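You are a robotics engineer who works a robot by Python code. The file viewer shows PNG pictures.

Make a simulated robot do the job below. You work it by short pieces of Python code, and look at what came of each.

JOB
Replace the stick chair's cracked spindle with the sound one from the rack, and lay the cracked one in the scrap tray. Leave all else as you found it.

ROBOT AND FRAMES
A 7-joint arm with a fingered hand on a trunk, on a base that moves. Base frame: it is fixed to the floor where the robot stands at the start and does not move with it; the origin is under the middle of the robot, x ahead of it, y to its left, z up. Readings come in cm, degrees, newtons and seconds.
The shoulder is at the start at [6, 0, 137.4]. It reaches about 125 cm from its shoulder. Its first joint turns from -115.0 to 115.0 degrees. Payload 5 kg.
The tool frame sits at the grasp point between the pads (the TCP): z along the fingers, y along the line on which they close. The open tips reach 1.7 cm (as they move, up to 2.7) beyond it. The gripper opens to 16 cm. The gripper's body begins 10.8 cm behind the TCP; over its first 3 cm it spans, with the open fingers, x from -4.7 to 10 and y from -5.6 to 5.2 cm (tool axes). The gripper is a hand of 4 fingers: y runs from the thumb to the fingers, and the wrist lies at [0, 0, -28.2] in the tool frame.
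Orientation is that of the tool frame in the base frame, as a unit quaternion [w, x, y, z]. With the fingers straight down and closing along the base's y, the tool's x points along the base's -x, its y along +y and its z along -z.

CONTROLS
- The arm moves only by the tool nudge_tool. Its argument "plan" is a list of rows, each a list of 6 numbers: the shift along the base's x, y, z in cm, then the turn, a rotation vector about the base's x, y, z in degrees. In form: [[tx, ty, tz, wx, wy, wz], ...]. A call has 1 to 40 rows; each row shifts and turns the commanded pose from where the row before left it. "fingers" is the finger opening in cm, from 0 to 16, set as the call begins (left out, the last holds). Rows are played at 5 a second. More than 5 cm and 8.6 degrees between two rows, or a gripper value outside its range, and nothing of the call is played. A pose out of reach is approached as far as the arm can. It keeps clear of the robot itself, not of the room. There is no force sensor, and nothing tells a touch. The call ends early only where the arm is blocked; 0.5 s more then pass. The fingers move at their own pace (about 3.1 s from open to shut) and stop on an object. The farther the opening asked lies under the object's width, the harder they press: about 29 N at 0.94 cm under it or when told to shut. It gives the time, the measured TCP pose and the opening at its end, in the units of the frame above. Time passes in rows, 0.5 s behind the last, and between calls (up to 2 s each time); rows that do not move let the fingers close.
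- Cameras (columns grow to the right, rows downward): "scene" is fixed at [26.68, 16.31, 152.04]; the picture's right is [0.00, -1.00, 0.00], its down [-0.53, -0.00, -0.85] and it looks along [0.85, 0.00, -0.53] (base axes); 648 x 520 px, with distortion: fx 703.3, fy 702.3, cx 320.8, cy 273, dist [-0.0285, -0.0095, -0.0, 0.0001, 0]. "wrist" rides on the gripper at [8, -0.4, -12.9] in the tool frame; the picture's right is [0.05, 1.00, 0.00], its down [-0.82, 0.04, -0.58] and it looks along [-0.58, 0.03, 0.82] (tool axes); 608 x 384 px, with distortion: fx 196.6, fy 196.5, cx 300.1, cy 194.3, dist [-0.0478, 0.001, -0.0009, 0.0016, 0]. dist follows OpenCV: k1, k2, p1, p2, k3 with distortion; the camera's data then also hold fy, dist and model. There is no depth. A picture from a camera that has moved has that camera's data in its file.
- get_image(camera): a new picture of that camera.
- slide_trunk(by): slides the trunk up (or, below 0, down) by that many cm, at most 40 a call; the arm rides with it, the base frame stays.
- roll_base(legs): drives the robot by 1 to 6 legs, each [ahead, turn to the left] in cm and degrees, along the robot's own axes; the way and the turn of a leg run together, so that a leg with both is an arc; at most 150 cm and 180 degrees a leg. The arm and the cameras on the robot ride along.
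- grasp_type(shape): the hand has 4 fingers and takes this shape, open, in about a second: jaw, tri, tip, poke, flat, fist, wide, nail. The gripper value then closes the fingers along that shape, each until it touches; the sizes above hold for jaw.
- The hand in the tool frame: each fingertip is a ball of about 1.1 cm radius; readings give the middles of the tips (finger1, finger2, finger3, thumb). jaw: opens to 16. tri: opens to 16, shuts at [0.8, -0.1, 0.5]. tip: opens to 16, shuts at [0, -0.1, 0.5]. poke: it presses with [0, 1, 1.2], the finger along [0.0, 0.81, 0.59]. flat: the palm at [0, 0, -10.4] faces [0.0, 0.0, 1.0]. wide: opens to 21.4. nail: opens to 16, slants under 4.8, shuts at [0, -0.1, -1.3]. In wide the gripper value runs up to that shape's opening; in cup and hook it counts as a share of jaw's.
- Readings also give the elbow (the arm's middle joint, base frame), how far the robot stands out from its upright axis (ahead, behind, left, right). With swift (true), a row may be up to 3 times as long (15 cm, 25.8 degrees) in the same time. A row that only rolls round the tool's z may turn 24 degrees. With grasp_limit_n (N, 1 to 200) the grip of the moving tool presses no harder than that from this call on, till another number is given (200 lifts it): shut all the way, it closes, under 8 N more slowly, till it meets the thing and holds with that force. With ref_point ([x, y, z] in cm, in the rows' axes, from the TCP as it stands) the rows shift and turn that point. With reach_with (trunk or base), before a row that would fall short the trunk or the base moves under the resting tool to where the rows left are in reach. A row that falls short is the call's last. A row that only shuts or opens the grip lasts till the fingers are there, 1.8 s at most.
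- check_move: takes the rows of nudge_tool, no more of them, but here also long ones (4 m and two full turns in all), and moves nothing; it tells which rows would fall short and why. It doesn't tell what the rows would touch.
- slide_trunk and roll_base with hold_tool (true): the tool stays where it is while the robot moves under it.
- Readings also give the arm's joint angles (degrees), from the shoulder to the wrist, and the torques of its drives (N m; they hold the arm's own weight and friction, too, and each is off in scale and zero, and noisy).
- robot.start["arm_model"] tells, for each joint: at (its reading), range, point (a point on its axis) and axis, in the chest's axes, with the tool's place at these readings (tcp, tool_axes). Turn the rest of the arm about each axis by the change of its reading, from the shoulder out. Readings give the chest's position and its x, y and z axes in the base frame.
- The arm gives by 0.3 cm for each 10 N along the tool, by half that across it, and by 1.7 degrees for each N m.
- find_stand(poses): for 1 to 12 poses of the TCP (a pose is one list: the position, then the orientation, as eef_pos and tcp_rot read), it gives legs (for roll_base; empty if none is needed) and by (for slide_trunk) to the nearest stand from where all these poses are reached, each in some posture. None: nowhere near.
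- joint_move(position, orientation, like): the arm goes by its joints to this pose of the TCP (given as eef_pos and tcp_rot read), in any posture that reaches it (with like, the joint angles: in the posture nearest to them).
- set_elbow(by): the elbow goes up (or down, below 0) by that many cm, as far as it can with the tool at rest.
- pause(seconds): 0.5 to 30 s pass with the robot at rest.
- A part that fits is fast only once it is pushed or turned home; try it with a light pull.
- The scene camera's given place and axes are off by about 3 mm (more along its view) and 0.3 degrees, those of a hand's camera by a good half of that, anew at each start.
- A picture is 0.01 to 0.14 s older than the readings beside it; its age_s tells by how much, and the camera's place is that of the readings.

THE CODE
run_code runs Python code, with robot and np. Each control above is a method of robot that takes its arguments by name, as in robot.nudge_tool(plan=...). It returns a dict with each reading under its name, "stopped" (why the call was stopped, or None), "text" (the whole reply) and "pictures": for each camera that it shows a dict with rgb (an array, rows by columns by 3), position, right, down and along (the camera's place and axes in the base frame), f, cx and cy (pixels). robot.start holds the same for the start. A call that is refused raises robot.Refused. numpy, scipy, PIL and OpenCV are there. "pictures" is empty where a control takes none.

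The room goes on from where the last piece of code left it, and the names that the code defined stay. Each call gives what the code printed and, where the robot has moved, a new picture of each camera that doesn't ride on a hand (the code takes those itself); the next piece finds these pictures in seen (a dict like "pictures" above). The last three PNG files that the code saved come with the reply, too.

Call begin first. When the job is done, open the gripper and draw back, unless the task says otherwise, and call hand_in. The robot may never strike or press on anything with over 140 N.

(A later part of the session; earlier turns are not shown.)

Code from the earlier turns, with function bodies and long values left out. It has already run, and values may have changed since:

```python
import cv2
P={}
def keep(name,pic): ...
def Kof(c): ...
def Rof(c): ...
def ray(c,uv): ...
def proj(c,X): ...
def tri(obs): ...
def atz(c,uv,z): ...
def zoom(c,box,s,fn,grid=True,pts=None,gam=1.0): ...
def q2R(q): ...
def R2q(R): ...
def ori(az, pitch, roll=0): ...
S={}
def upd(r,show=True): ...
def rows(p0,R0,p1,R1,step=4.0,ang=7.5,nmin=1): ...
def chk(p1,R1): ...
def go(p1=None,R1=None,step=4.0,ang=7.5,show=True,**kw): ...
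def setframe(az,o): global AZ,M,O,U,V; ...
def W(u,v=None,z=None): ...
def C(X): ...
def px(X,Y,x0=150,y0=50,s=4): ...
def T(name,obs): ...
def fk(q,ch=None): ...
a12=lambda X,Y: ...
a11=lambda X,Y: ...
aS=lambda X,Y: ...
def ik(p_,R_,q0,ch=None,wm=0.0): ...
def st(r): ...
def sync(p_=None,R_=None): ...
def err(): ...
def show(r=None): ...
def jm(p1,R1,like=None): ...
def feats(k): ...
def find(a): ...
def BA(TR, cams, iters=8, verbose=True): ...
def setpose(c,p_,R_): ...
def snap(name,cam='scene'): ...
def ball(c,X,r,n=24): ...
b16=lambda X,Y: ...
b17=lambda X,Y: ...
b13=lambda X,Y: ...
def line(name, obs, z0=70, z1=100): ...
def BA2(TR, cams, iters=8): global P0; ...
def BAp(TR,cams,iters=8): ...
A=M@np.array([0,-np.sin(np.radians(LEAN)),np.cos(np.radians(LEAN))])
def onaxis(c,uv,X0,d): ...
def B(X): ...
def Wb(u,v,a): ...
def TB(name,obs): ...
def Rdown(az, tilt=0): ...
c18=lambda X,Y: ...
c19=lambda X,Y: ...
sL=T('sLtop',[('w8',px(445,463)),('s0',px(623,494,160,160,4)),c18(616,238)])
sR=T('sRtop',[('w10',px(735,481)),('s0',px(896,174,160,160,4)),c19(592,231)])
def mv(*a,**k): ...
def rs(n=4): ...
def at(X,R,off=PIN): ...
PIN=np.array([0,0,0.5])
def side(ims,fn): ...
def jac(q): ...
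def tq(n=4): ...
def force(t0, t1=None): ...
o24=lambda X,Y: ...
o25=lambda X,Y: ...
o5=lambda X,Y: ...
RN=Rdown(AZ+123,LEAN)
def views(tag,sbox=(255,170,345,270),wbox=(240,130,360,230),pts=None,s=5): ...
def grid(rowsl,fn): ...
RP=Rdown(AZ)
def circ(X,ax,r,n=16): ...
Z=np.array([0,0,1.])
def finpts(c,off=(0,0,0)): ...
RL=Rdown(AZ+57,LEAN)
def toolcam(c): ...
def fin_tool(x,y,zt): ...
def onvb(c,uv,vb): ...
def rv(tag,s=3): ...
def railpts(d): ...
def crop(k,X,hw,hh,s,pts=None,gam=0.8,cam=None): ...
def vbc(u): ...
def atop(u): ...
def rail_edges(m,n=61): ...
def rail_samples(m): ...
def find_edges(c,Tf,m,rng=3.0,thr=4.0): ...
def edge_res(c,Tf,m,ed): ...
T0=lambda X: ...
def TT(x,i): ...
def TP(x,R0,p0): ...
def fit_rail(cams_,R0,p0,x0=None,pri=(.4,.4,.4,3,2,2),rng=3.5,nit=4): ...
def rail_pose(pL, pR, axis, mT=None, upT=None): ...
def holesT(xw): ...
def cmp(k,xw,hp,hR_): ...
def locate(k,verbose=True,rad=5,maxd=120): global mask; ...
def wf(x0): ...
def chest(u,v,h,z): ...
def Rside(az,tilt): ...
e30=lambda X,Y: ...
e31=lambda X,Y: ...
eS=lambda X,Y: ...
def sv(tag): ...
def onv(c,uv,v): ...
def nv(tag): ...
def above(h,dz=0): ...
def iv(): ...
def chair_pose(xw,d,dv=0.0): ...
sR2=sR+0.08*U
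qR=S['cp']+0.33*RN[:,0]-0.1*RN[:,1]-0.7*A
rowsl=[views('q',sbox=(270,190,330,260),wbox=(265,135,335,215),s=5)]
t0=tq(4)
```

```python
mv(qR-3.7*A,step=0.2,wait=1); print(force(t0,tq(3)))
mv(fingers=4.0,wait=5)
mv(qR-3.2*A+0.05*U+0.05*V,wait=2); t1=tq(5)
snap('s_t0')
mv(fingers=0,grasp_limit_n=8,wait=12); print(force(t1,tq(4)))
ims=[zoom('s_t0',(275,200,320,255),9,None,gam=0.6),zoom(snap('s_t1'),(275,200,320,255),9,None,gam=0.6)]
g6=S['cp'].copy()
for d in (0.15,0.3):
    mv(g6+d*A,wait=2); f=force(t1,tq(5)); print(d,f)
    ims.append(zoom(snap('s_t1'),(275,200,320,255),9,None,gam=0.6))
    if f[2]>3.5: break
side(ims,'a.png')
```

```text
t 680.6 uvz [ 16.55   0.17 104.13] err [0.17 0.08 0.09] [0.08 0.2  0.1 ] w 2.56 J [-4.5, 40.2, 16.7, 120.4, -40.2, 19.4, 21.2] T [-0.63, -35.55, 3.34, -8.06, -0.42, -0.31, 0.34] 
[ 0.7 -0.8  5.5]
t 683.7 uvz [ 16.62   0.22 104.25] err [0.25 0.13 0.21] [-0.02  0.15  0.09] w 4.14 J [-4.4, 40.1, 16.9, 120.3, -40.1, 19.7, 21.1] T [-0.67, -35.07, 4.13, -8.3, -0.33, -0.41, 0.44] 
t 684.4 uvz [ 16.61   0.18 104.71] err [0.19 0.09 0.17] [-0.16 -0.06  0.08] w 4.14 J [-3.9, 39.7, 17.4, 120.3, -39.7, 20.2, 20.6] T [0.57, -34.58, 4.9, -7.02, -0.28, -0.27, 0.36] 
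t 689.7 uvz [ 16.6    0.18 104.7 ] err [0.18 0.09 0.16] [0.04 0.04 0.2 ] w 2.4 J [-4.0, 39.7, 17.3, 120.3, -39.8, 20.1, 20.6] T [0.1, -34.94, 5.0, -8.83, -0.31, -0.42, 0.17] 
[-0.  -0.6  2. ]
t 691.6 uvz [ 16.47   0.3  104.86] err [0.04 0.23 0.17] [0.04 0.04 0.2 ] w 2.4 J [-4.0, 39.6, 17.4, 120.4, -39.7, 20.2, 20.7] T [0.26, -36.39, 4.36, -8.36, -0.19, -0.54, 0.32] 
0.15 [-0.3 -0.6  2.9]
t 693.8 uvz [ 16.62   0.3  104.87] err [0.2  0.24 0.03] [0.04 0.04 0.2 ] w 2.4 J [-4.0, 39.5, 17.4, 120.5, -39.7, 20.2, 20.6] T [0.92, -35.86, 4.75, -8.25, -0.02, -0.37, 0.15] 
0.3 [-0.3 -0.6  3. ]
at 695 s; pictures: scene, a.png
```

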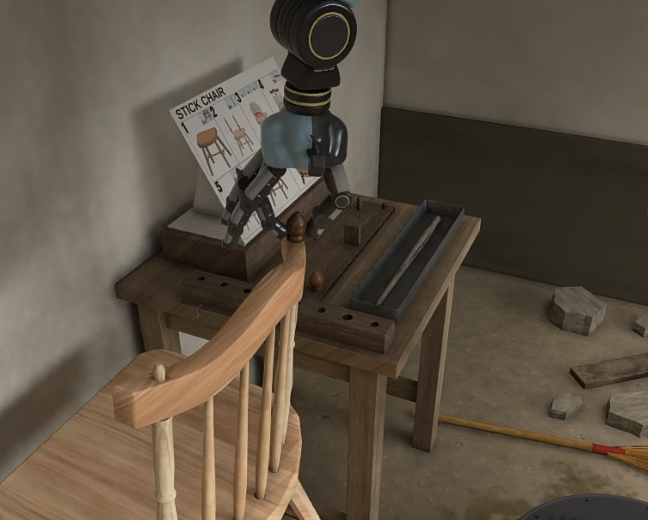

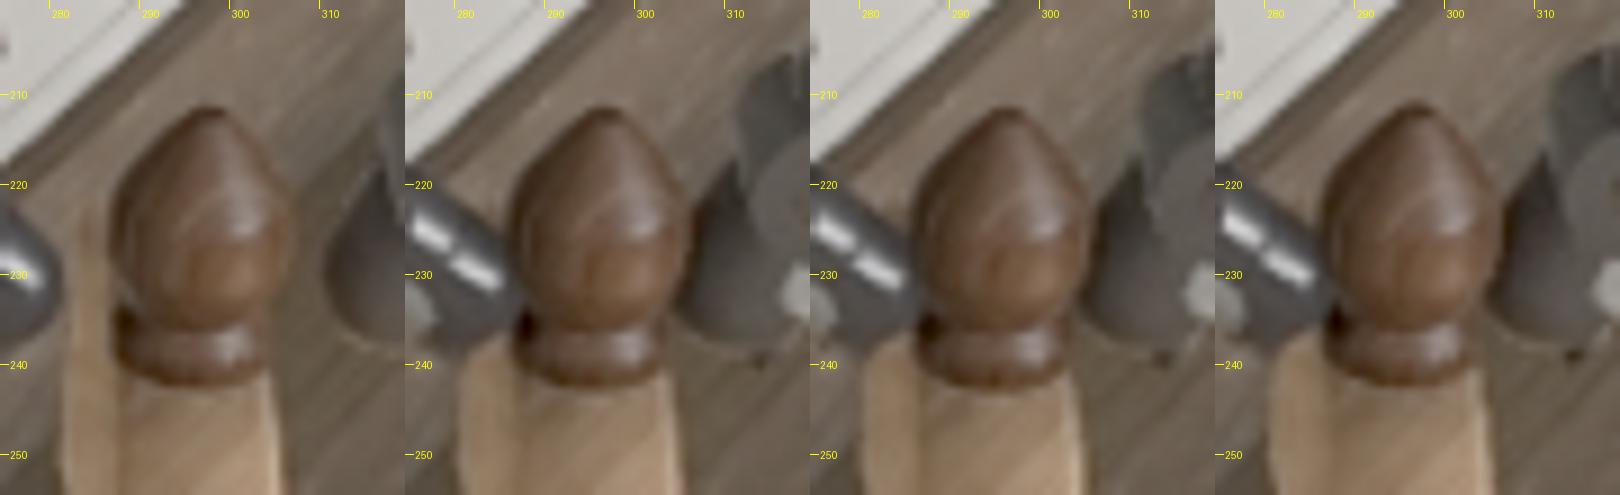

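```python
mv(g6,wait=1,fingers=0,grasp_limit_n=22)
for d in (-0.3,-0.6,-0.9,-1.1):
    mv(g6+d*A-0.05*V,step=0.15,wait=1,tol=1.5); f=force(t1,tq(3)); print(d,f)
    if f[2]<-14: break
mv(g6-0.4*A-0.05*V,step=0.2,wait=1,tol=1.5)
mv(fingers=5,wait=6)
mv(g6+8*A,step=1.2)
mv(W(35,-4,116),wait=2)
snap('s_f1')
def shift(k0,k1,box):
    x0,y0,x1,y1=box
    g=lambda k:cv2.cvtColor(P[k]['rgb'],cv2.COLOR_RGB2GRAY).astype(np.float32)
    a=g(k0);b=g(k1); Wm=np.array([[1,0,x0],[0,1,y0]],np.float32)
    cc,Wm=cv2.findTransformECC(a[y0:y1,x0:x1],b,Wm,cv2.MOTION_TRANSLATION,(3,100,1e-5),None,1)
    return (Wm[:,2]-[x0,y0]).round(2),round(cc,3)
print('finial ring',shift('s0','s_f1',(284,232,305,247)),'rail near',shift('s0','s_f1',(278,246,308,275)),'tip',shift('s0','s_f1',(287,209,306,222)))
side([zoom(k,(270,200,320,275),12,None,gam=0.6) for k in('s_f1','s0')],'a.png')
```

```text
t 696.1 uvz [ 16.49   0.28 104.56] err [0.06 0.19 0.02] [0.04 0.04 0.2 ] w 2.33 J [-4.2, 39.7, 17.2, 120.4, -39.8, 20.0, 20.8] T [-0.22, -34.11, 5.02, -8.48, -0.03, -0.39, 0.39] 
t 697.0 uvz [ 16.52   0.26 104.52] err [0.1  0.19 0.28] [ 0.19 -0.    0.2 ] w 2.35 J [-4.3, 39.7, 17.1, 120.4, -39.8, 19.8, 20.8] T [-0.03, -31.09, 3.12, -6.83, -0.23, -0.58, 0.22] 
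-0.3 [ 0.1  0.3 -4.4]
t 698.8 uvz [ 16.57   0.34 104.5 ] err [0.15 0.24 0.56] [0.19 0.   0.09] w 2.39 J [-4.5, 39.9, 16.9, 120.3, -39.9, 19.7, 20.9] T [0.34, -26.72, 2.67, -5.23, -0.3, -0.35, 0.25] 
-0.6 [ -0.1   0.6 -12.5]
t 700.5 uvz [ 16.37   0.2  104.45] err [-0.05  0.07  0.81] [0.19 0.   0.09] w 2.49 J [-4.7, 40.0, 16.7, 120.3, -39.9, 19.6, 21.1] T [-0.78, -25.08, 1.28, -5.7, -0.24, -0.53, 0.24] 
-0.9 [ -0.4   1.  -16.7]
t 702.4 uvz [ 16.64   0.27 104.53] err [0.21 0.19 0.39] [0.29 0.06 0.09] w 2.49 J [-4.4, 39.8, 16.9, 120.4, -39.8, 19.7, 20.8] T [1.23, -30.28, 2.3, -7.39, -0.38, -0.47, 0.32] 
t 705.0 uvz [ 16.57   0.41 104.16] err [0.15 0.33 0.02] [0.14 0.1  0.09] w 4.95 J [-4.5, 40.0, 16.8, 120.3, -39.8, 19.7, 20.8] T [0.11, -34.38, 3.53, -7.79, -0.39, -0.51, 0.35] 
t 706.9 uvz [ 16.67  -0.6  112.83] err [0.25 0.11 0.33] [0.19 0.   0.09] w 4.95 J [1.6, 31.6, 24.4, 121.8, -33.0, 27.3, 14.5] T [0.58, -30.32, 3.89, -9.53, -0.13, -0.44, 0.23] 
t 708.7 uvz [ 35.12  -4.22 116.07] err [ 0.12 -0.22  0.07] [0.14 0.1  0.09] w 4.95 J [27.7, 24.2, 30.4, 130.0, -28.7, 25.8, -8.2] T [-0.28, -25.03, 3.89, -8.46, -0.32, -0.26, 0.16] 
finial ring (array([ 0.51, -0.49]), 0.979) rail near (array([ 0.44, -0.14]), 0.987) tip (array([ 0.61, -0.53]), 0.985)
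at 709 s; pictures: scene, a.png
```

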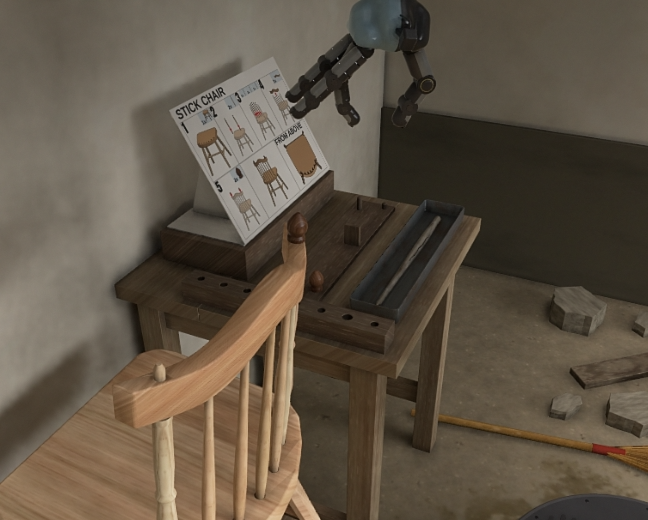

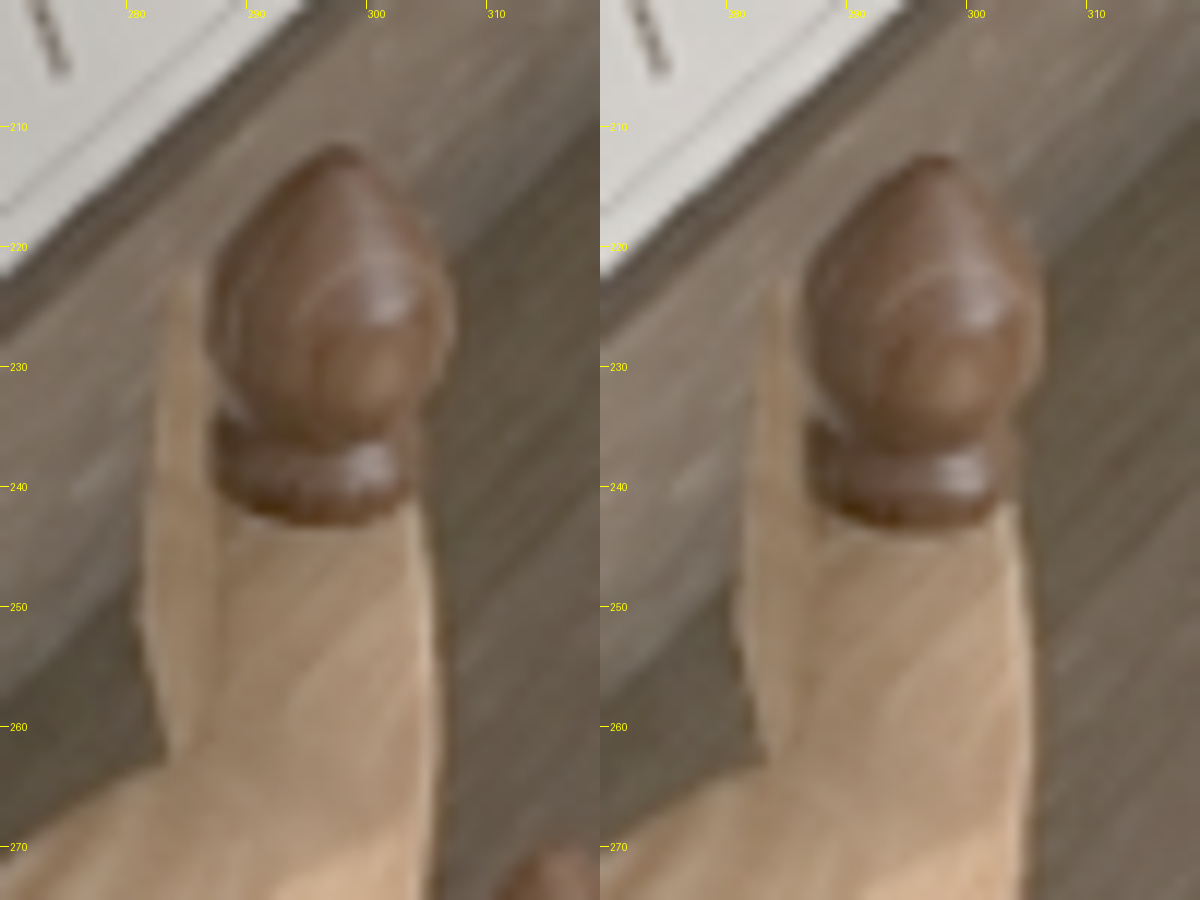

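```python
import inspect
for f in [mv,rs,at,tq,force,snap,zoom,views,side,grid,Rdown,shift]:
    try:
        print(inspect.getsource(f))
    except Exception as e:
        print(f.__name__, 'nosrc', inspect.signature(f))
print(C(sL), C(S['cp']))
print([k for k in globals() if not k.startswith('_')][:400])
```

```text
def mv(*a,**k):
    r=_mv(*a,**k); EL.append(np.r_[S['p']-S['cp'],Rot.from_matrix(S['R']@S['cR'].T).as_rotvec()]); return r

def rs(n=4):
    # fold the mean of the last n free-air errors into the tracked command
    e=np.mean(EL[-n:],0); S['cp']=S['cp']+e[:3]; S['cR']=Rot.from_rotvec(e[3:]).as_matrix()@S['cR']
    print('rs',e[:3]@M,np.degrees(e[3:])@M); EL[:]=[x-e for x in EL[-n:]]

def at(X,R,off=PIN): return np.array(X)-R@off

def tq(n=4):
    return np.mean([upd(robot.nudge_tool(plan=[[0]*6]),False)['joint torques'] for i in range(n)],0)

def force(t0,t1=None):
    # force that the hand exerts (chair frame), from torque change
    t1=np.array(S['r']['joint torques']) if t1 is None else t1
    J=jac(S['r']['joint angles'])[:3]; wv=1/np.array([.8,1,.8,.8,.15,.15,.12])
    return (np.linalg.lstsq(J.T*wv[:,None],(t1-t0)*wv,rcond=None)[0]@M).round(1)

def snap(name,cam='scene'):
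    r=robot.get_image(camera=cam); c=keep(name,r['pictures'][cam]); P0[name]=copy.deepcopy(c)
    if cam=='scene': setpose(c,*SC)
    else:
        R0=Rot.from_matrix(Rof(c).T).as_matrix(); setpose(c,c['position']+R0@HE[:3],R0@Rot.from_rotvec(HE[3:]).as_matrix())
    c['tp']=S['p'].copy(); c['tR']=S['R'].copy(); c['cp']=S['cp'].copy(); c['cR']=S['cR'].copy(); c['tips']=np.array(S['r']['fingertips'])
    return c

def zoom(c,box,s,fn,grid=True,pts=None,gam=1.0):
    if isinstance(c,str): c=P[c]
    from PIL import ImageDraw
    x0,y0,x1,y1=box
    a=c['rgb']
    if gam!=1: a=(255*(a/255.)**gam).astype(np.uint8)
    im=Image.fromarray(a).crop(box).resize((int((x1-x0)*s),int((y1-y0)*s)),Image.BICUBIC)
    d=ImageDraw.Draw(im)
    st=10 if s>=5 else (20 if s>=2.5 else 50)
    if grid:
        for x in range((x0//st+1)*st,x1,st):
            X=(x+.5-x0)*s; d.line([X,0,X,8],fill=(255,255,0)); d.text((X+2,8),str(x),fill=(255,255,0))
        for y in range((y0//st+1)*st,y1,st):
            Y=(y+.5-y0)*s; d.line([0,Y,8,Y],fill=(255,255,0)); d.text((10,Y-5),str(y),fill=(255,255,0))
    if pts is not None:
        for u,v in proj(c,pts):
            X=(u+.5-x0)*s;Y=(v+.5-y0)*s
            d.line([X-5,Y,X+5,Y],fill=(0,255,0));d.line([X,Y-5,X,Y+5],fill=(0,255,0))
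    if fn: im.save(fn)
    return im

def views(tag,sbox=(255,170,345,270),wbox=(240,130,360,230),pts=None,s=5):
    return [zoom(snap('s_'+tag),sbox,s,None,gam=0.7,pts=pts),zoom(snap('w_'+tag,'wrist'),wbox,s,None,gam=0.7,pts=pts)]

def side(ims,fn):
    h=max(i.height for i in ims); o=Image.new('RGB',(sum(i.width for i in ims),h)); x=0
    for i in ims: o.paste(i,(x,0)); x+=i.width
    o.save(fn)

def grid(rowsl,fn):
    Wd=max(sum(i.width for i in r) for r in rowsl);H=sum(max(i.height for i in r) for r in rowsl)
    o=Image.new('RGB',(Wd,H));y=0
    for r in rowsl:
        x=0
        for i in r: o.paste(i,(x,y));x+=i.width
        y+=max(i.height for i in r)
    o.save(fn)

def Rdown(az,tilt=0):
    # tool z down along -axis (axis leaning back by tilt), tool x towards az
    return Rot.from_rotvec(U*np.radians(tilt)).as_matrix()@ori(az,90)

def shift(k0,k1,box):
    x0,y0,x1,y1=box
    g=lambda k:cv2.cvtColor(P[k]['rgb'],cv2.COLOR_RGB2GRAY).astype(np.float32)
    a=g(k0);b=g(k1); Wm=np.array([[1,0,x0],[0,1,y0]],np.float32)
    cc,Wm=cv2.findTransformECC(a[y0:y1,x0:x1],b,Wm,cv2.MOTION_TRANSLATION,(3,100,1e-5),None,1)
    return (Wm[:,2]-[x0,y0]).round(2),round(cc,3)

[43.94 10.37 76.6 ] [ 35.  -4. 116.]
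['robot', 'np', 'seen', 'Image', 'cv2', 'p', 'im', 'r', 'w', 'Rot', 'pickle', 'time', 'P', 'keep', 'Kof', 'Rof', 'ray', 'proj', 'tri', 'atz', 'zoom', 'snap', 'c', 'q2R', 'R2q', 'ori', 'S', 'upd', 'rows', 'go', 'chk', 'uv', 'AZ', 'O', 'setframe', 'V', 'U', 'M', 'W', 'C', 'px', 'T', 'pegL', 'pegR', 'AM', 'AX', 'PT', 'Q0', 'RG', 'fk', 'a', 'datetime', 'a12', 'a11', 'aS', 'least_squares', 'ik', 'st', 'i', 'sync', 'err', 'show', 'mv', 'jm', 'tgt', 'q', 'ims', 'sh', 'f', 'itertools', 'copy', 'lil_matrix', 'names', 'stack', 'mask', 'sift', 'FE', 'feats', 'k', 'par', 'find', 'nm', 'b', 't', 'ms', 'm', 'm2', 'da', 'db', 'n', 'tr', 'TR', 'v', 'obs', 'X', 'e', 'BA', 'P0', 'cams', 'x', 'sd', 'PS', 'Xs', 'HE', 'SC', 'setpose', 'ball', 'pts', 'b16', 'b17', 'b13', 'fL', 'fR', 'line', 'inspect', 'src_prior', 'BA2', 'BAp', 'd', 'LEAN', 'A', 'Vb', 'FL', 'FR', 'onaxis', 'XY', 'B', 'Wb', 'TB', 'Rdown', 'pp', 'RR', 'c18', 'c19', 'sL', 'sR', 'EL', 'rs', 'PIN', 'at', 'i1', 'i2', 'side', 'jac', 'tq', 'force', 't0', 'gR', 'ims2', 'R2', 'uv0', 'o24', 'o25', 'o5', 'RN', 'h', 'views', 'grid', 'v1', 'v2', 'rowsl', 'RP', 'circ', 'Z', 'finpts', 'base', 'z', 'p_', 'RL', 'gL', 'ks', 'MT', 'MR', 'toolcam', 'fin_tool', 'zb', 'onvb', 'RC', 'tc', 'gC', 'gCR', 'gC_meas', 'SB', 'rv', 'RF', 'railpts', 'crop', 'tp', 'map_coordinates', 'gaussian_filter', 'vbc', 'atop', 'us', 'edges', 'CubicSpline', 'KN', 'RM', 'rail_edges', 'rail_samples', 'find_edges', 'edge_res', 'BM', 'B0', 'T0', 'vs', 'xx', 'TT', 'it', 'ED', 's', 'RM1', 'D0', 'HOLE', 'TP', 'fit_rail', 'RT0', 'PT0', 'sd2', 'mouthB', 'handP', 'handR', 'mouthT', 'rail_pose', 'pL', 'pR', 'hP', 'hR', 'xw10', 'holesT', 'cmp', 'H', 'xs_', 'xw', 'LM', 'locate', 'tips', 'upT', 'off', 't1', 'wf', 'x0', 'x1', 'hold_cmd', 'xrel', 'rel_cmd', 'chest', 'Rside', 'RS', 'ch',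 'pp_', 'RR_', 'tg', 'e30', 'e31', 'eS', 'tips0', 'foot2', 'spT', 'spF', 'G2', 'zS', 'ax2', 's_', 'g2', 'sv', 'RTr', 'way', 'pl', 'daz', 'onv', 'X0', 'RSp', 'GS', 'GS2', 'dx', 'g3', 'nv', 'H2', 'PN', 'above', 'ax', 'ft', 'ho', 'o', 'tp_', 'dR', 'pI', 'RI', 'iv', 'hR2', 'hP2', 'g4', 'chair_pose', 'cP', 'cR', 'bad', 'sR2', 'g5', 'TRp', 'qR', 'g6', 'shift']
at 709 s; pictures: none, as the robot has not moved
```

```python
print(PIN)
print(C(P['w_fR_held']['tp']), C(sR), C(sR2) if np.size(sR2)==3 else sR2)
print([k for k in P if 'fL' in k or 'fR' in k])
mv(W(42,2,106),RP,step=3,ang=7,fingers=5)
for h in (18,12,9,7,6,5):
    mv(at(sL+h*Z,RP),RP,step=2.5,wait=2)
rs(4)
mv(at(sL+4*Z,RP),RP,wait=2)
v=views('fL_p1',sbox=(380,250,648,520),wbox=(250,130,350,230),pts=[sL],s=5)
side([v[1],zoom('w_fR_held',(250,130,350,230),5,None,gam=.7)],'/tmp/a.png')
print(C(S['p']),S['r']['joint angles'])
```

```text
[0.  0.  0.5]
[ 16.25  -0.09 108.45] [82.83 10.55 76.62] [82.91 10.55 76.62]
['s_fR_held', 'w_fR_held', 's_fR_on', 'w_fR_on', 's_fL0', 'w_fL0', 's_fL_held', 'w_fL_held', 's_fL_held2', 'w_fL_held2', 's_fL_on', 'w_fL_on', 'w_fR2']
t 712.7 uvz [ 42.12   2.04 106.  ] err [0.12 0.04 0.  ] [-0.06 -0.1   0.25] w 4.95 J [5.7, 38.3, -2.8, 116.5, 3.7, 25.4, 77.6] T [-0.84, -35.36, -0.33, -8.36, -0.32, -0.32, 0.26] 
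t 714.5 uvz [43.98 10.21 94.98] err [-0.07 -0.16 -0.12] [-0.12 -0.19  0.51] w 4.95 J [6.3, 54.3, -2.7, 100.9, 4.8, 25.0, 76.4] T [0.09, -42.06, 0.31, -7.79, 0.03, -0.39, 0.29] 
t 715.6 uvz [43.98 10.52 89.02] err [-0.07  0.15 -0.08] [-0.12 -0.19  0.51] w 4.95 J [6.5, 60.4, -2.5, 98.1, 5.5, 21.7, 75.7] T [0.6, -42.06, 1.23, -7.56, -0.24, -0.48, 0.31] 
t 716.5 uvz [43.96 10.51 85.97] err [-0.09  0.14 -0.13] [-0.12 -0.19  0.51] w 4.95 J [6.4, 63.5, -2.4, 96.4, 5.9, 20.3, 75.5] T [0.34, -43.62, -0.9, -6.85, -0.28, -0.51, 0.03] 
t 717.2 uvz [43.83 10.34 84.15] err [-0.22 -0.03  0.05] [-0.12 -0.19  0.51] w 4.95 J [6.5, 65.4, -2.4, 95.3, 6.1, 19.4, 75.3] T [0.79, -44.47, -0.33, -7.25, -0.2, -0.37, 0.27] 
t 717.9 uvz [43.93 10.38 83.17] err [-0.11  0.    0.07] [-0.12 -0.19  0.51] w 4.95 J [6.6, 66.4, -2.3, 94.8, 6.2, 19.0, 75.2] T [0.04, -44.62, -1.15, -7.12, -0.32, -0.54, 0.32] 
t 718.6 uvz [44.09 10.45 82.11] err [0.04 0.08 0.01] [-0.03 -0.25  0.51] w 4.95 J [7.2, 67.7, -1.5, 94.0, 3.8, 18.4, 77.2] T [0.0, -44.26, -0.74, -6.2, -0.11, -0.52, 0.32] 
rs [-0.09  0.05  0.  ] [-0.1  -0.21  0.51]
t 719.3 uvz [44.01 10.44 81.15] err [-0.04  0.07  0.05] [0.47 0.1  0.  ] w 4.95 J [7.6, 68.8, -1.2, 93.4, 4.2, 17.5, 77.1] T [0.13, -42.76, -0.67, -7.74, -0.24, -0.4, 0.2] 
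[44.01 10.44 81.15] [7.6, 68.8, -1.2, 93.4, 4.2, 17.5, 77.1]
at 719 s; pictures: scene, a.png
```

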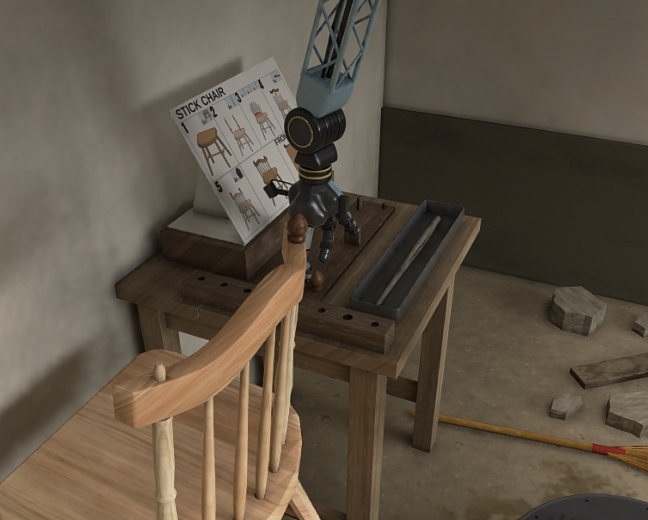

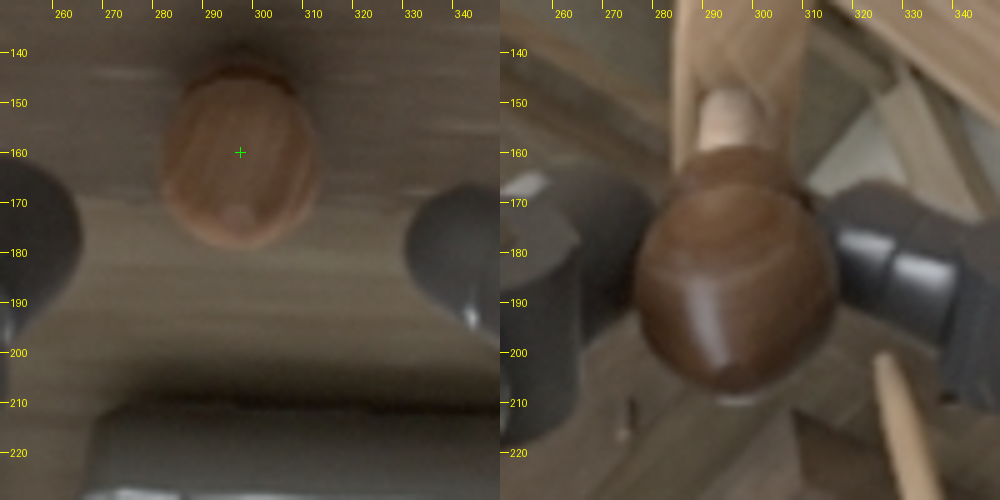

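```python
t0=tq(3)
for h in (2.5,1.5,0.7,0.1):
    mv(at(sL+h*Z,RP),RP,step=0.7,wait=2)
    print(force(t0))
v=views('fL_p2',sbox=(280,230,380,330),wbox=(250,130,350,230),pts=[sL],s=5)
grid([[v[1],zoom('w_fR_held',(250,130,350,230),5,None,gam=.7)],[v[0],zoom('w_fL_held',(250,130,350,230),5,None,gam=.7)]],'/tmp/a.png')
print(C(S['p']),C(np.array(S['r']['fingertips'])) if True else 0)
```

```text
t 721.2 uvz [44.2  10.34 79.71] err [ 0.16 -0.04  0.11] [0.22 0.13 0.  ] w 4.95 J [7.8, 70.2, -1.2, 92.5, 4.3, 17.0, 76.8] T [-0.84, -44.79, 0.11, -7.16, -0.2, -0.49, 0.24] 
[-0.4  0.6  0.1]
t 722.1 uvz [44.34 10.42 78.61] err [0.3  0.05 0.01] [0.41 0.01 0.  ] w 4.95 J [7.8, 71.4, -1.2, 91.7, 4.4, 16.6, 76.7] T [0.29, -44.86, 0.07, -5.92, -0.21, -0.32, 0.21] 
[ 0.1 -0.3  0.5]
t 723.0 uvz [44.28 10.44 77.85] err [0.23 0.07 0.05] [ 0.32  0.07 -0.16] w 4.95 J [7.8, 72.3, -1.2, 91.1, 4.5, 16.4, 76.6] T [-0.76, -45.48, -0.03, -5.86, -0.3, -0.6, 0.36] 
[-0.   0.6  0.3]
t 723.7 uvz [44.28 10.38 77.16] err [ 0.24  0.01 -0.04] [0.41 0.01 0.  ] w 4.95 J [7.7, 72.8, -1.2, 90.7, 4.5, 16.2, 76.6] T [0.82, -46.12, 0.32, -6.19, -0.19, -0.31, 0.38] 
[ 0.2 -0.4  2.4]
[44.28 10.38 77.16] [[-81.25 -52.98  -1.33]
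 [-80.25 -62.33   0.63]
 [-86.74 -55.47  -1.34]
 [-77.21 -68.84   0.43]]
at 724 s; pictures: scene, a.png
```

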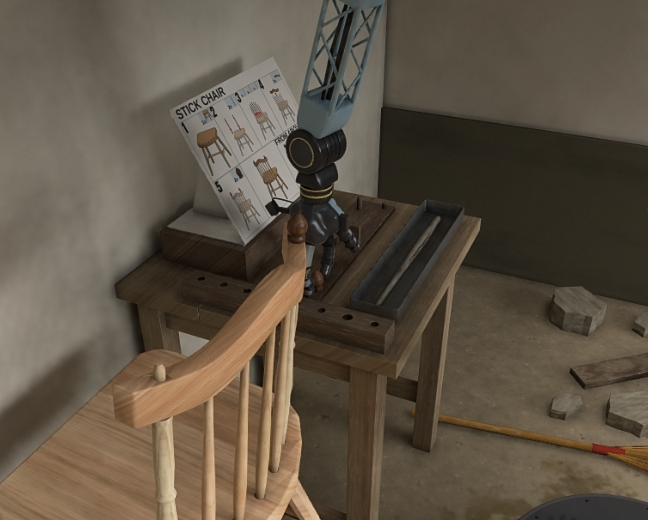

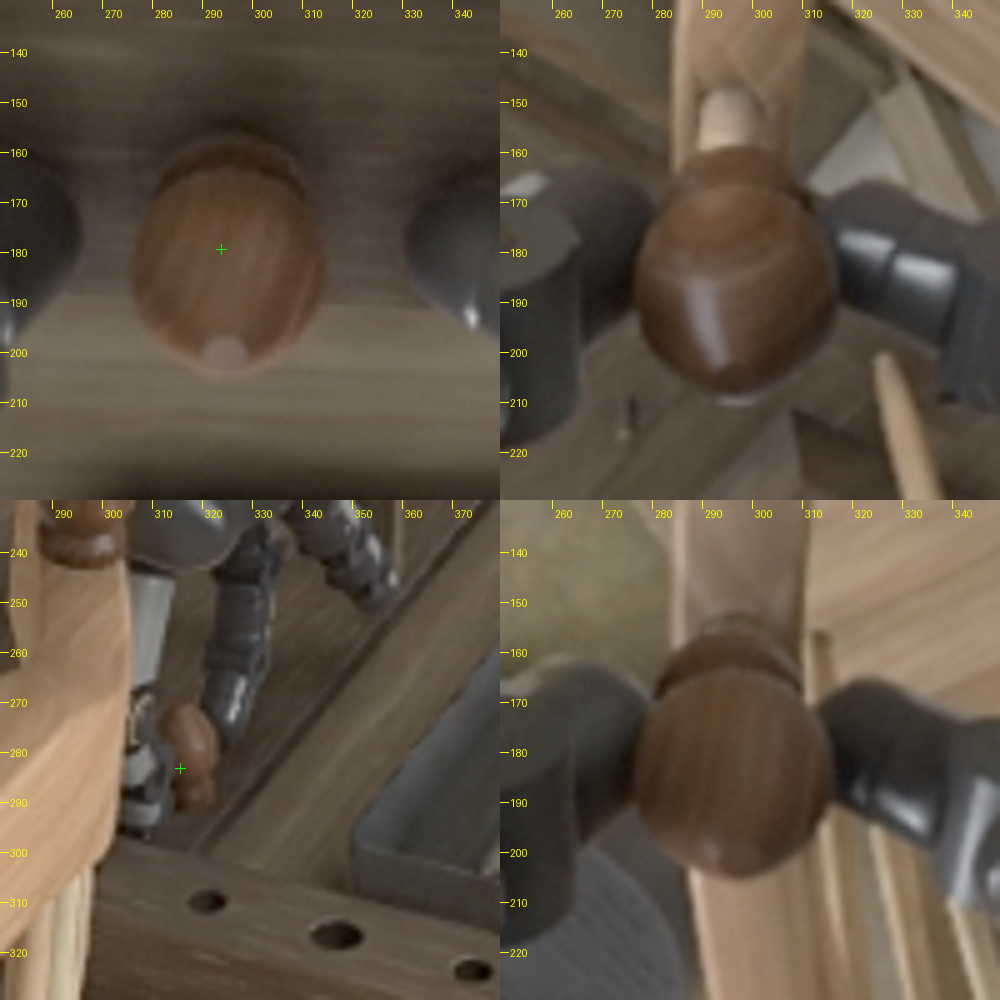

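```python
mv(S['cp']-0.15*U-0.2*Z,RP,wait=3)
v0=views('fL_p3',sbox=(280,230,380,330),wbox=(250,130,350,230),s=5)
print(force(t0,tq(2)))
mv(fingers=0,grasp_limit_n=10,wait=12)
print(force(t0,tq(2)))
v=views('fL_p4',sbox=(280,230,380,330),wbox=(250,130,350,230),s=5)
grid([[v0[1],v[1]],[zoom('w_fR_held',(250,130,350,230),5,None,gam=.7),zoom('w_fL_held',(250,130,350,230),5,None,gam=.7)]],'/tmp/a.png')
```

```text
t 724.6 uvz [44.18 10.27 77.18] err [ 0.28 -0.1   0.18] [0.41 0.01 0.  ] w 4.95 J [7.7, 72.9, -1.2, 90.7, 4.6, 16.1, 76.7] T [-0.11, -44.59, -0.18, -5.98, -0.15, -0.47, 0.29] 
[ 0.1  0.1 -0.2]
t 729.2 uvz [44.18 10.26 77.17] err [ 0.29 -0.11  0.17] [0.41 0.01 0.  ] w 2.35 J [7.7, 72.9, -1.2, 90.7, 4.6, 16.1, 76.7] T [-0.33, -45.65, 0.75, -6.8, -0.17, -0.45, 0.25] 
[ 0.2 -0.1  1.2]
at 730 s; pictures: scene, a.png
```

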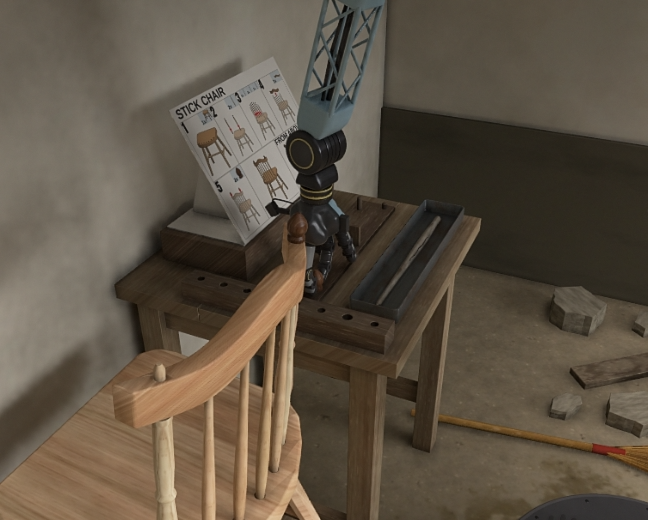

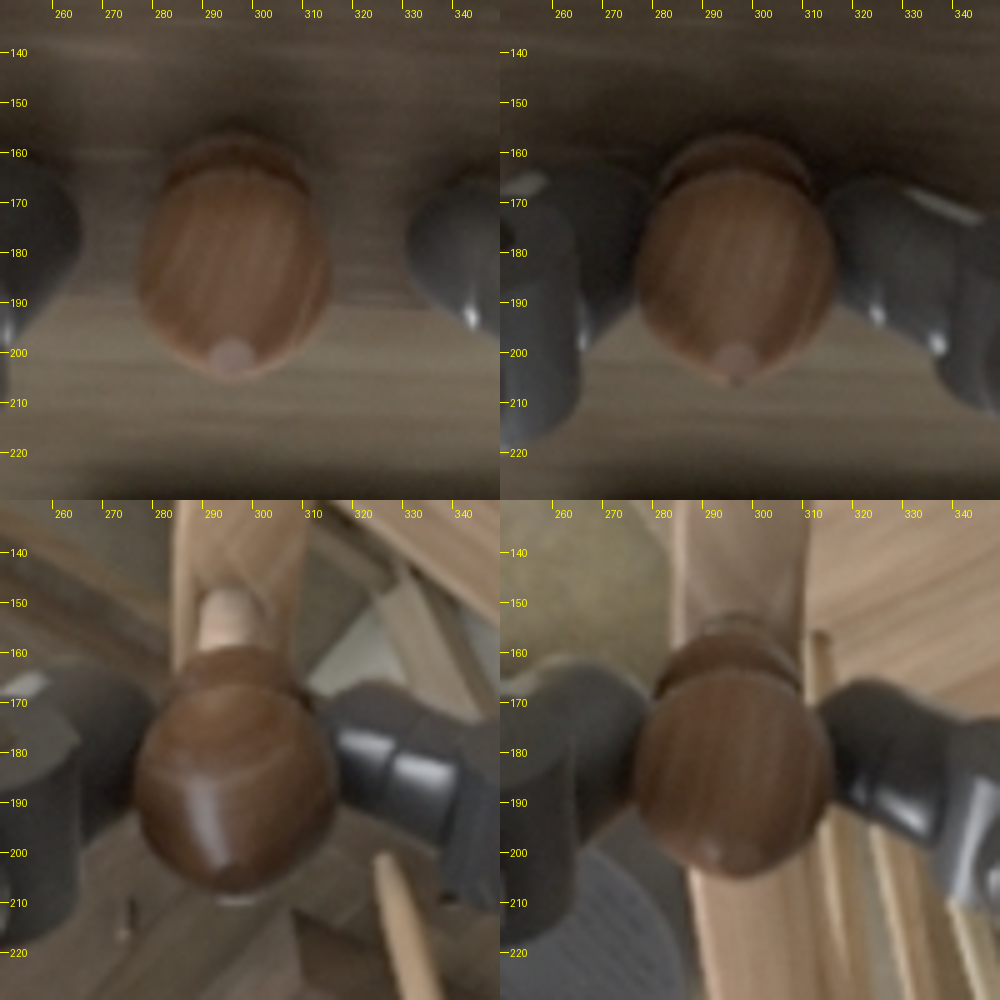

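```python
pk=S['cp'].copy()
for dz in (0.8,1.6,2.6):
    mv(pk+dz*Z,RP,step=0.2,wait=1); print(force(t0))
v0=views('fL_p5',sbox=(280,230,380,330),wbox=(250,130,350,230),s=5)
mv(pk+7*Z,RP,step=0.8,wait=2)
v=views('fL_p6',sbox=(280,210,380,310),wbox=(250,130,350,230),s=5)
grid([v0,v],'/tmp/a.png')
```

```text
t 731.1 uvz [44.16 10.37 77.79] err [ 0.27  0.   -0.01] [0.41 0.01 0.  ] w 2.35 J [7.6, 72.2, -1.3, 91.3, 4.6, 16.3, 76.6] T [-1.31, -44.75, 0.3, -5.92, -0.21, -0.3, 0.2] 
[-0.9 -0.1  0.4]
t 732.2 uvz [44.16 10.33 78.73] err [ 0.27 -0.04  0.13] [0.41 0.01 0.  ] w 2.35 J [7.6, 71.2, -1.3, 91.9, 4.7, 16.5, 76.5] T [-0.46, -44.04, 0.89, -6.49, -0.24, -0.28, 0.31] 
[-0.7 -0.1 -0.4]
t 733.5 uvz [44.   10.37 79.58] err [ 0.1   0.   -0.02] [0.41 0.01 0.  ] w 2.35 J [7.5, 70.3, -1.4, 92.6, 4.8, 16.9, 76.5] T [-0.76, -45.36, -0.09, -6.9, -0.09, -0.11, 0.09] 
[-0.7 -0.6  2.3]
t 735.2 uvz [44.23 10.33 84.06] err [ 0.33 -0.04  0.06] [0.41 0.01 0.  ] w 2.27 J [7.4, 65.6, -1.7, 95.6, 5.1, 18.5, 76.1] T [-0.67, -43.53, -0.67, -7.34, -0.21, -0.23, 0.34]
at 735 s; pictures: scene, a.png
```

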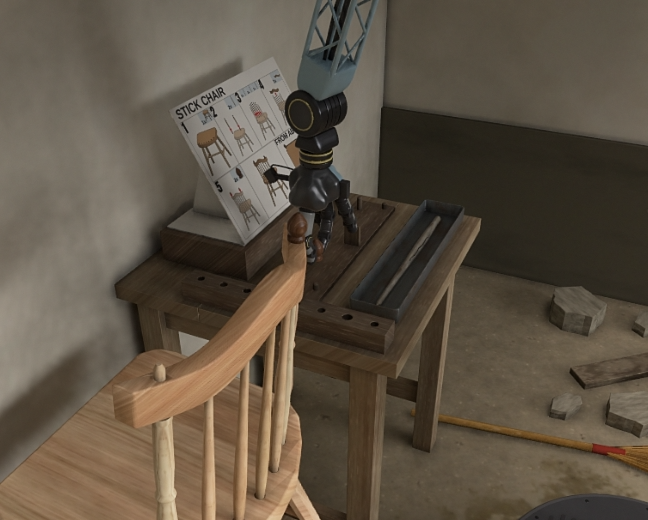

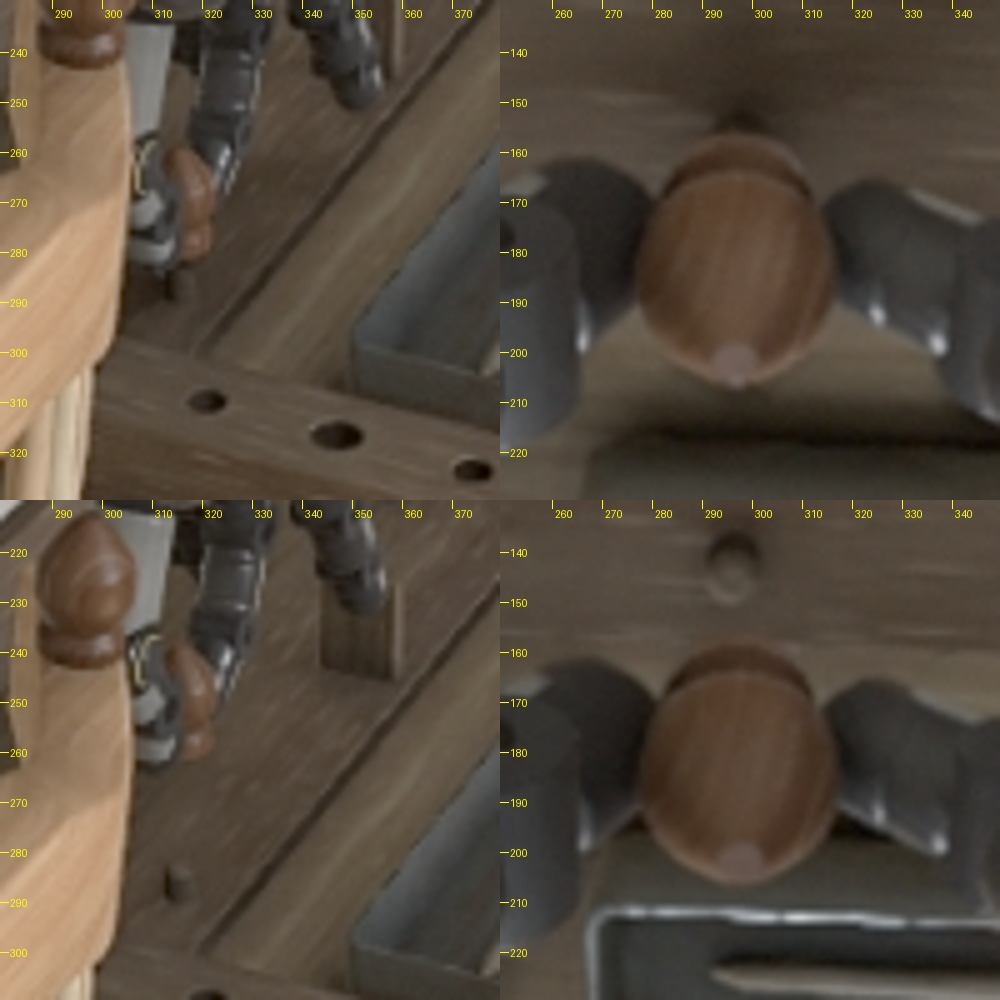

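```python
def chkw(): 
    assert S['r'].get('opening',None) is None or True
print([k for k in S['r'].keys()])
TL=Wb(-16.3,-0.05,0)
for p_,R_ in [(W(44,8,93),RP),(W(42,3,108),RP),(W(36,4,116),RP),(W(20,6,116),RL),(W(-8,5,116),RL),(at(TL+7*A,RL),RL)]:
    r=mv(p_,R_,step=2.5,ang=6,wait=1)
v=views('fL_c1',sbox=(100,250,220,400),wbox=(240,100,360,250),pts=[TL-2.45*A],s=5)
side(v,'/tmp/a.png')
```

```text
['stopped', 'text', 'clock', 'eef_pos', 'tcp_rot', 'width', 'shape', 'fingertips', 'joint angles', 'joint torques', 'elbow', "joints allow a turn about the tool's z of", 'trunk travel left (down, up)', 'robot x, y, heading', 'stands out', 'chest position', 'chest axes', 'pictures']
t 736.6 uvz [44.23  8.25 93.09] err [0.23 0.25 0.09] [0.41 0.01 0.  ] w 2.27 J [7.3, 55.2, -2.3, 103.8, 5.7, 20.7, 75.2] T [0.46, -41.9, 0.36, -8.09, -0.34, -0.08, 0.37] 
t 738.5 uvz [ 42.08   3.26 107.79] err [ 0.08  0.26 -0.21] [0.41 0.01 0.  ] w 2.27 J [5.1, 37.0, -3.4, 115.3, 4.6, 27.4, 77.3] T [0.61, -34.88, 0.89, -8.72, -0.36, -0.23, 0.4] 
t 740.1 uvz [ 35.98   4.13 115.99] err [-0.02  0.13 -0.01] [0.41 0.01 0.  ] w 2.27 J [-1.2, 29.6, -3.7, 114.2, 3.2, 35.9, 84.5] T [0.61, -32.79, 0.41, -11.75, -0.12, -0.22, 0.25] 
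t 742.7 uvz [ 20.14   6.12 116.04] err [0.14 0.12 0.04] [ 0.07  0.29 -0.34] w 2.27 J [-6.3, 30.5, 8.8, 113.3, -10.5, 31.3, 54.7] T [-0.08, -33.37, 1.65, -10.52, -0.23, -0.43, 0.18] 
t 745.6 uvz [ -7.77   5.15 115.86] err [ 0.23  0.15 -0.14] [ 0.07  0.29 -0.34] w 2.25 J [-30.6, 39.4, 8.0, 95.9, -12.6, 40.8, 78.3] T [0.2, -39.01, 2.67, -11.87, -0.21, -0.56, 0.23] 
t 747.2 uvz [-15.85  -0.73 114.93] err [ 0.4  -0.02  0.21] [ 0.07  0.29 -0.34] w 2.25 J [-39.7, 40.6, 6.8, 95.1, -12.7, 40.9, 86.5] T [-0.42, -41.53, 2.26, -12.32, -0.44, -0.52, 0.22]
at 747 s; pictures: scene, a.png
```

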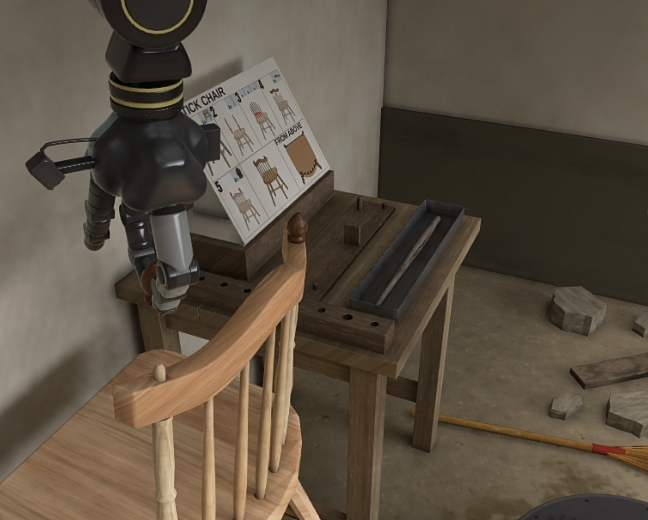

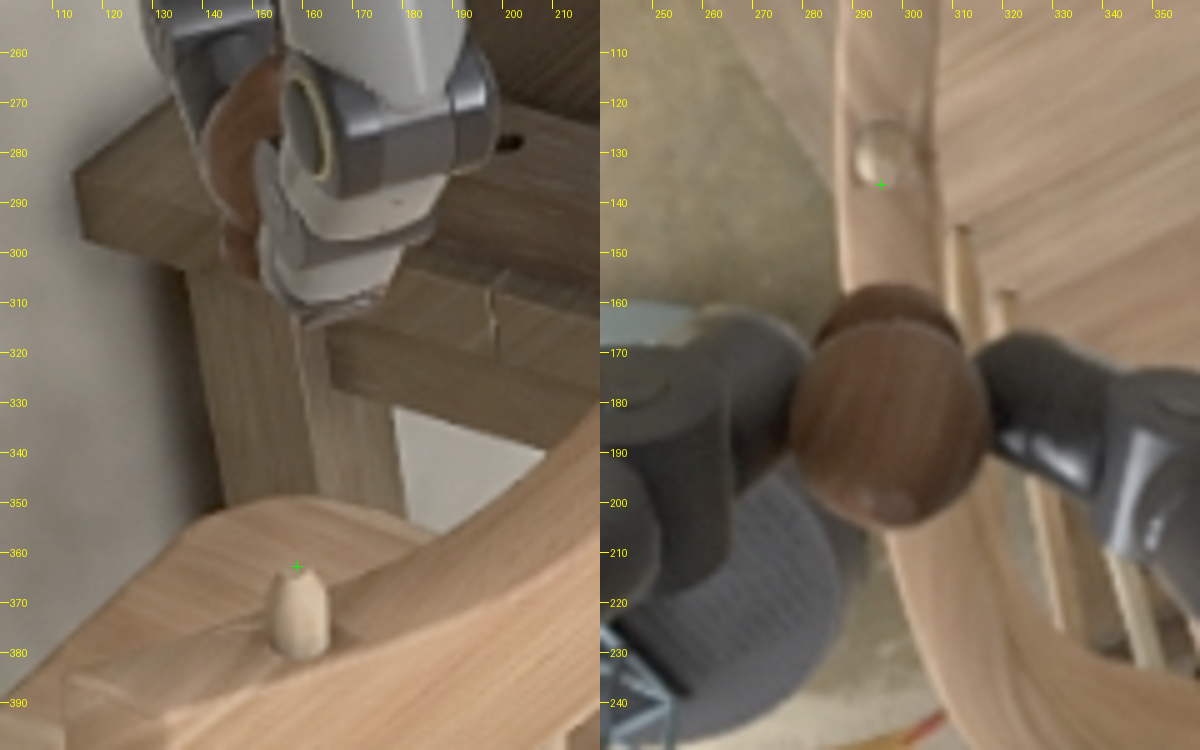

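```python
for h in (5.5,4,3,2):
    mv(at(TL+h*A,RL),RL,step=1,wait=2)
rs(4)
mv(at(TL+0.7*A,RL),RL,step=0.5,wait=3)
sb=(115,280,205,390); wb=(255,125,345,235)
v=views('fL_c2',sbox=sb,wbox=wb,s=5)
grid([v,[zoom('s_fL_held2',sb,5,None,gam=.7),zoom('w_fL_held2',wb,5,None,gam=.7)]],'/tmp/a.png')
print(B(S['p']),B(P['w_fL_held2']['tp']),B(P['w_fL_held']['tp']))
```

```text
t 748.0 uvz [-16.1   -0.76 113.43] err [ 0.14 -0.2   0.21] [ 0.18  0.28 -0.35] w 2.25 J [-39.9, 41.9, 6.5, 94.9, -12.8, 39.7, 86.6] T [0.13, -40.09, 1.99, -12.79, -0.28, -0.56, 0.24] 
t 749.1 uvz [-16.06  -0.32 111.73] err [ 0.19  0.09 -0.  ] [ 0.18  0.28 -0.35] w 2.25 J [-40.0, 43.3, 6.2, 94.7, -12.9, 38.5, 86.7] T [-0.5, -40.7, 1.91, -12.76, -0.27, -0.52, 0.26] 
t 749.9 uvz [-16.14  -0.36 110.76] err [ 0.1  -0.05  0.02] [ 0.18  0.28 -0.35] w 2.25 J [-40.1, 44.2, 5.9, 94.7, -13.0, 37.6, 86.7] T [0.37, -42.2, 2.38, -12.18, -0.42, -0.41, 0.27] 
t 750.7 uvz [-16.2   -0.29 109.74] err [ 0.05 -0.07 -0.  ] [ 0.18  0.28 -0.35] w 2.25 J [-40.2, 45.0, 5.7, 94.6, -13.1, 36.8, 86.7] T [0.69, -41.27, 2.34, -11.27, -0.45, -0.68, 0.2] 
rs [ 0.12 -0.06  0.06] [ 0.18  0.28 -0.35]
t 752.0 uvz [-16.09  -0.23 108.26] err [ 0.15 -0.14 -0.19] [0.19 0.36 0.33] w 2.25 J [-40.3, 46.2, 5.6, 94.4, -13.3, 35.8, 86.4] T [0.38, -41.66, 1.73, -12.6, -0.24, -0.58, 0.13] 
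[-16.09  -0.13   1.03] [-16.47  -0.04   0.99] [-16.57  -0.    -0.26]
at 752 s; pictures: scene, a.png
```

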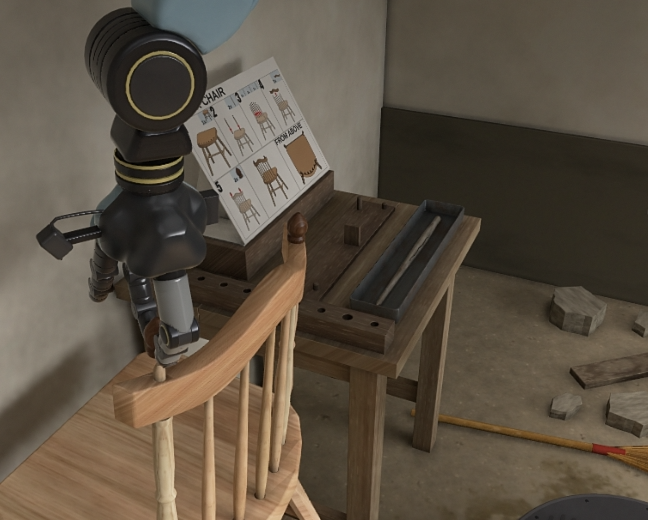

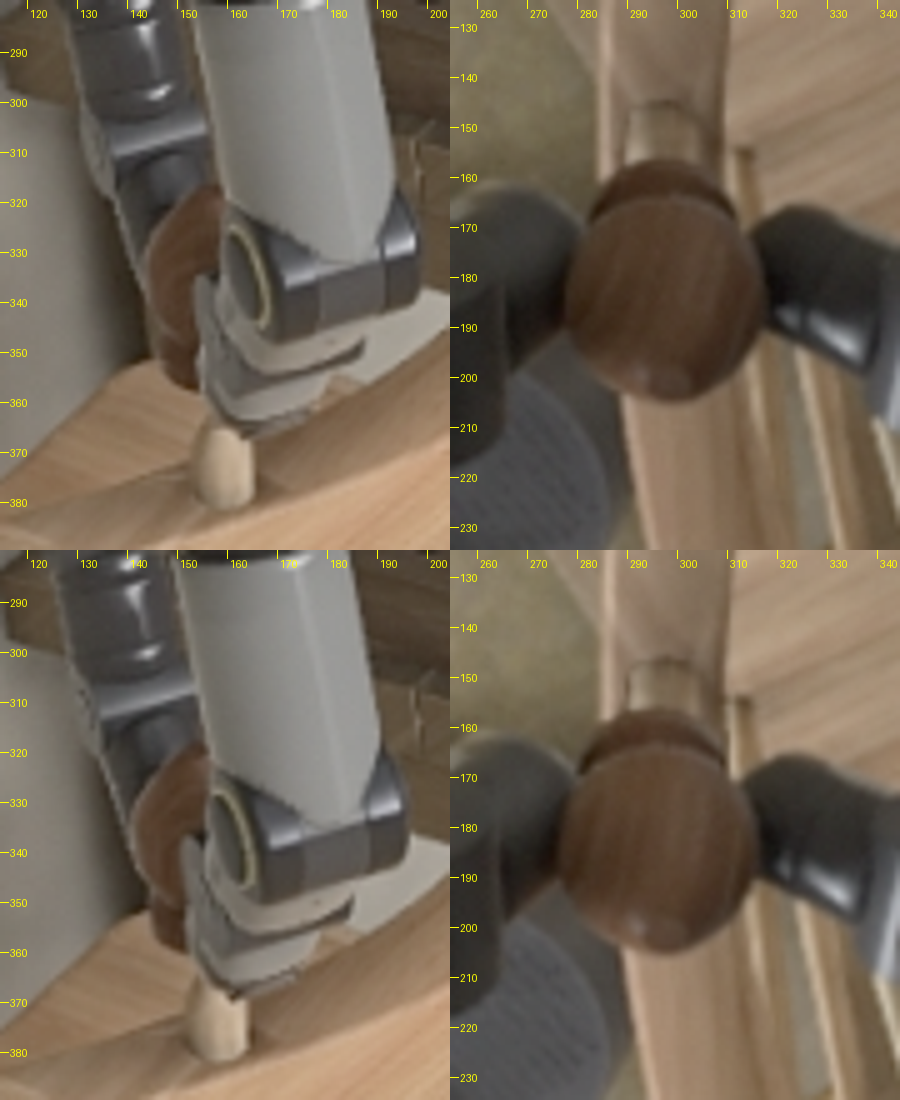

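```python
TL=TL+0.14*RL[:,0]
mv(at(TL+0.7*A,RL),RL,wait=3)
t0=tq(5)
out=[views('fL_c3',sbox=sb,wbox=wb,s=4)]
for h in (0.0,-0.6,-1.2):
    mv(at(TL+h*A,RL),RL,step=0.2,wait=2,tol=1.5)
    F=force(t0,tq(2)); print(h,B(S['p']),F)
    if abs(F[2])>6: break
out.append(views('fL_c4',sbox=sb,wbox=wb,s=4))
grid(out,'/tmp/a.png')
```

```text
t 752.9 uvz [-16.11  -0.02 108.49] err [ 0.25 -0.01  0.03] [0.19 0.36 0.33] w 2.25 J [-40.3, 46.2, 5.6, 94.2, -13.2, 36.0, 86.4] T [-0.94, -41.37, 2.22, -10.72, -0.56, -0.37, 0.31] 
t 755.9 uvz [-16.34   0.03 107.64] err [ 0.02 -0.03 -0.12] [0.19 0.36 0.33] w 2.25 J [-40.4, 47.0, 5.5, 93.8, -13.2, 35.7, 86.4] T [0.09, -43.27, 1.72, -11.65, -0.41, -0.55, 0.1] 
0.0 [-16.34   0.07   0.4 ] [-0.2 -0.1  0.6]
t 757.8 uvz [-16.32   0.23 107.03] err [ 0.05  0.11 -0.13] [0.19 0.36 0.33] w 2.25 J [-40.3, 47.5, 5.3, 93.6, -13.3, 35.2, 86.3] T [0.79, -42.1, 1.03, -11.55, -0.11, -0.3, 0.2] 
-0.6 [-16.36   0.21  -0.27] [-0.5 -0.4  0. ]
t 759.6 uvz [-16.35   0.38 106.41] err [ 0.01  0.2  -0.15] [0.19 0.36 0.33] w 2.25 J [-40.4, 48.1, 5.2, 93.5, -13.3, 34.9, 86.3] T [0.12, -42.8, 1.47, -12.1, -0.48, -0.52, 0.24] 
-1.2 [-16.36   0.31  -0.9 ] [-0.4 -0.3  1.1]
at 760 s; pictures: scene, a.png
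```

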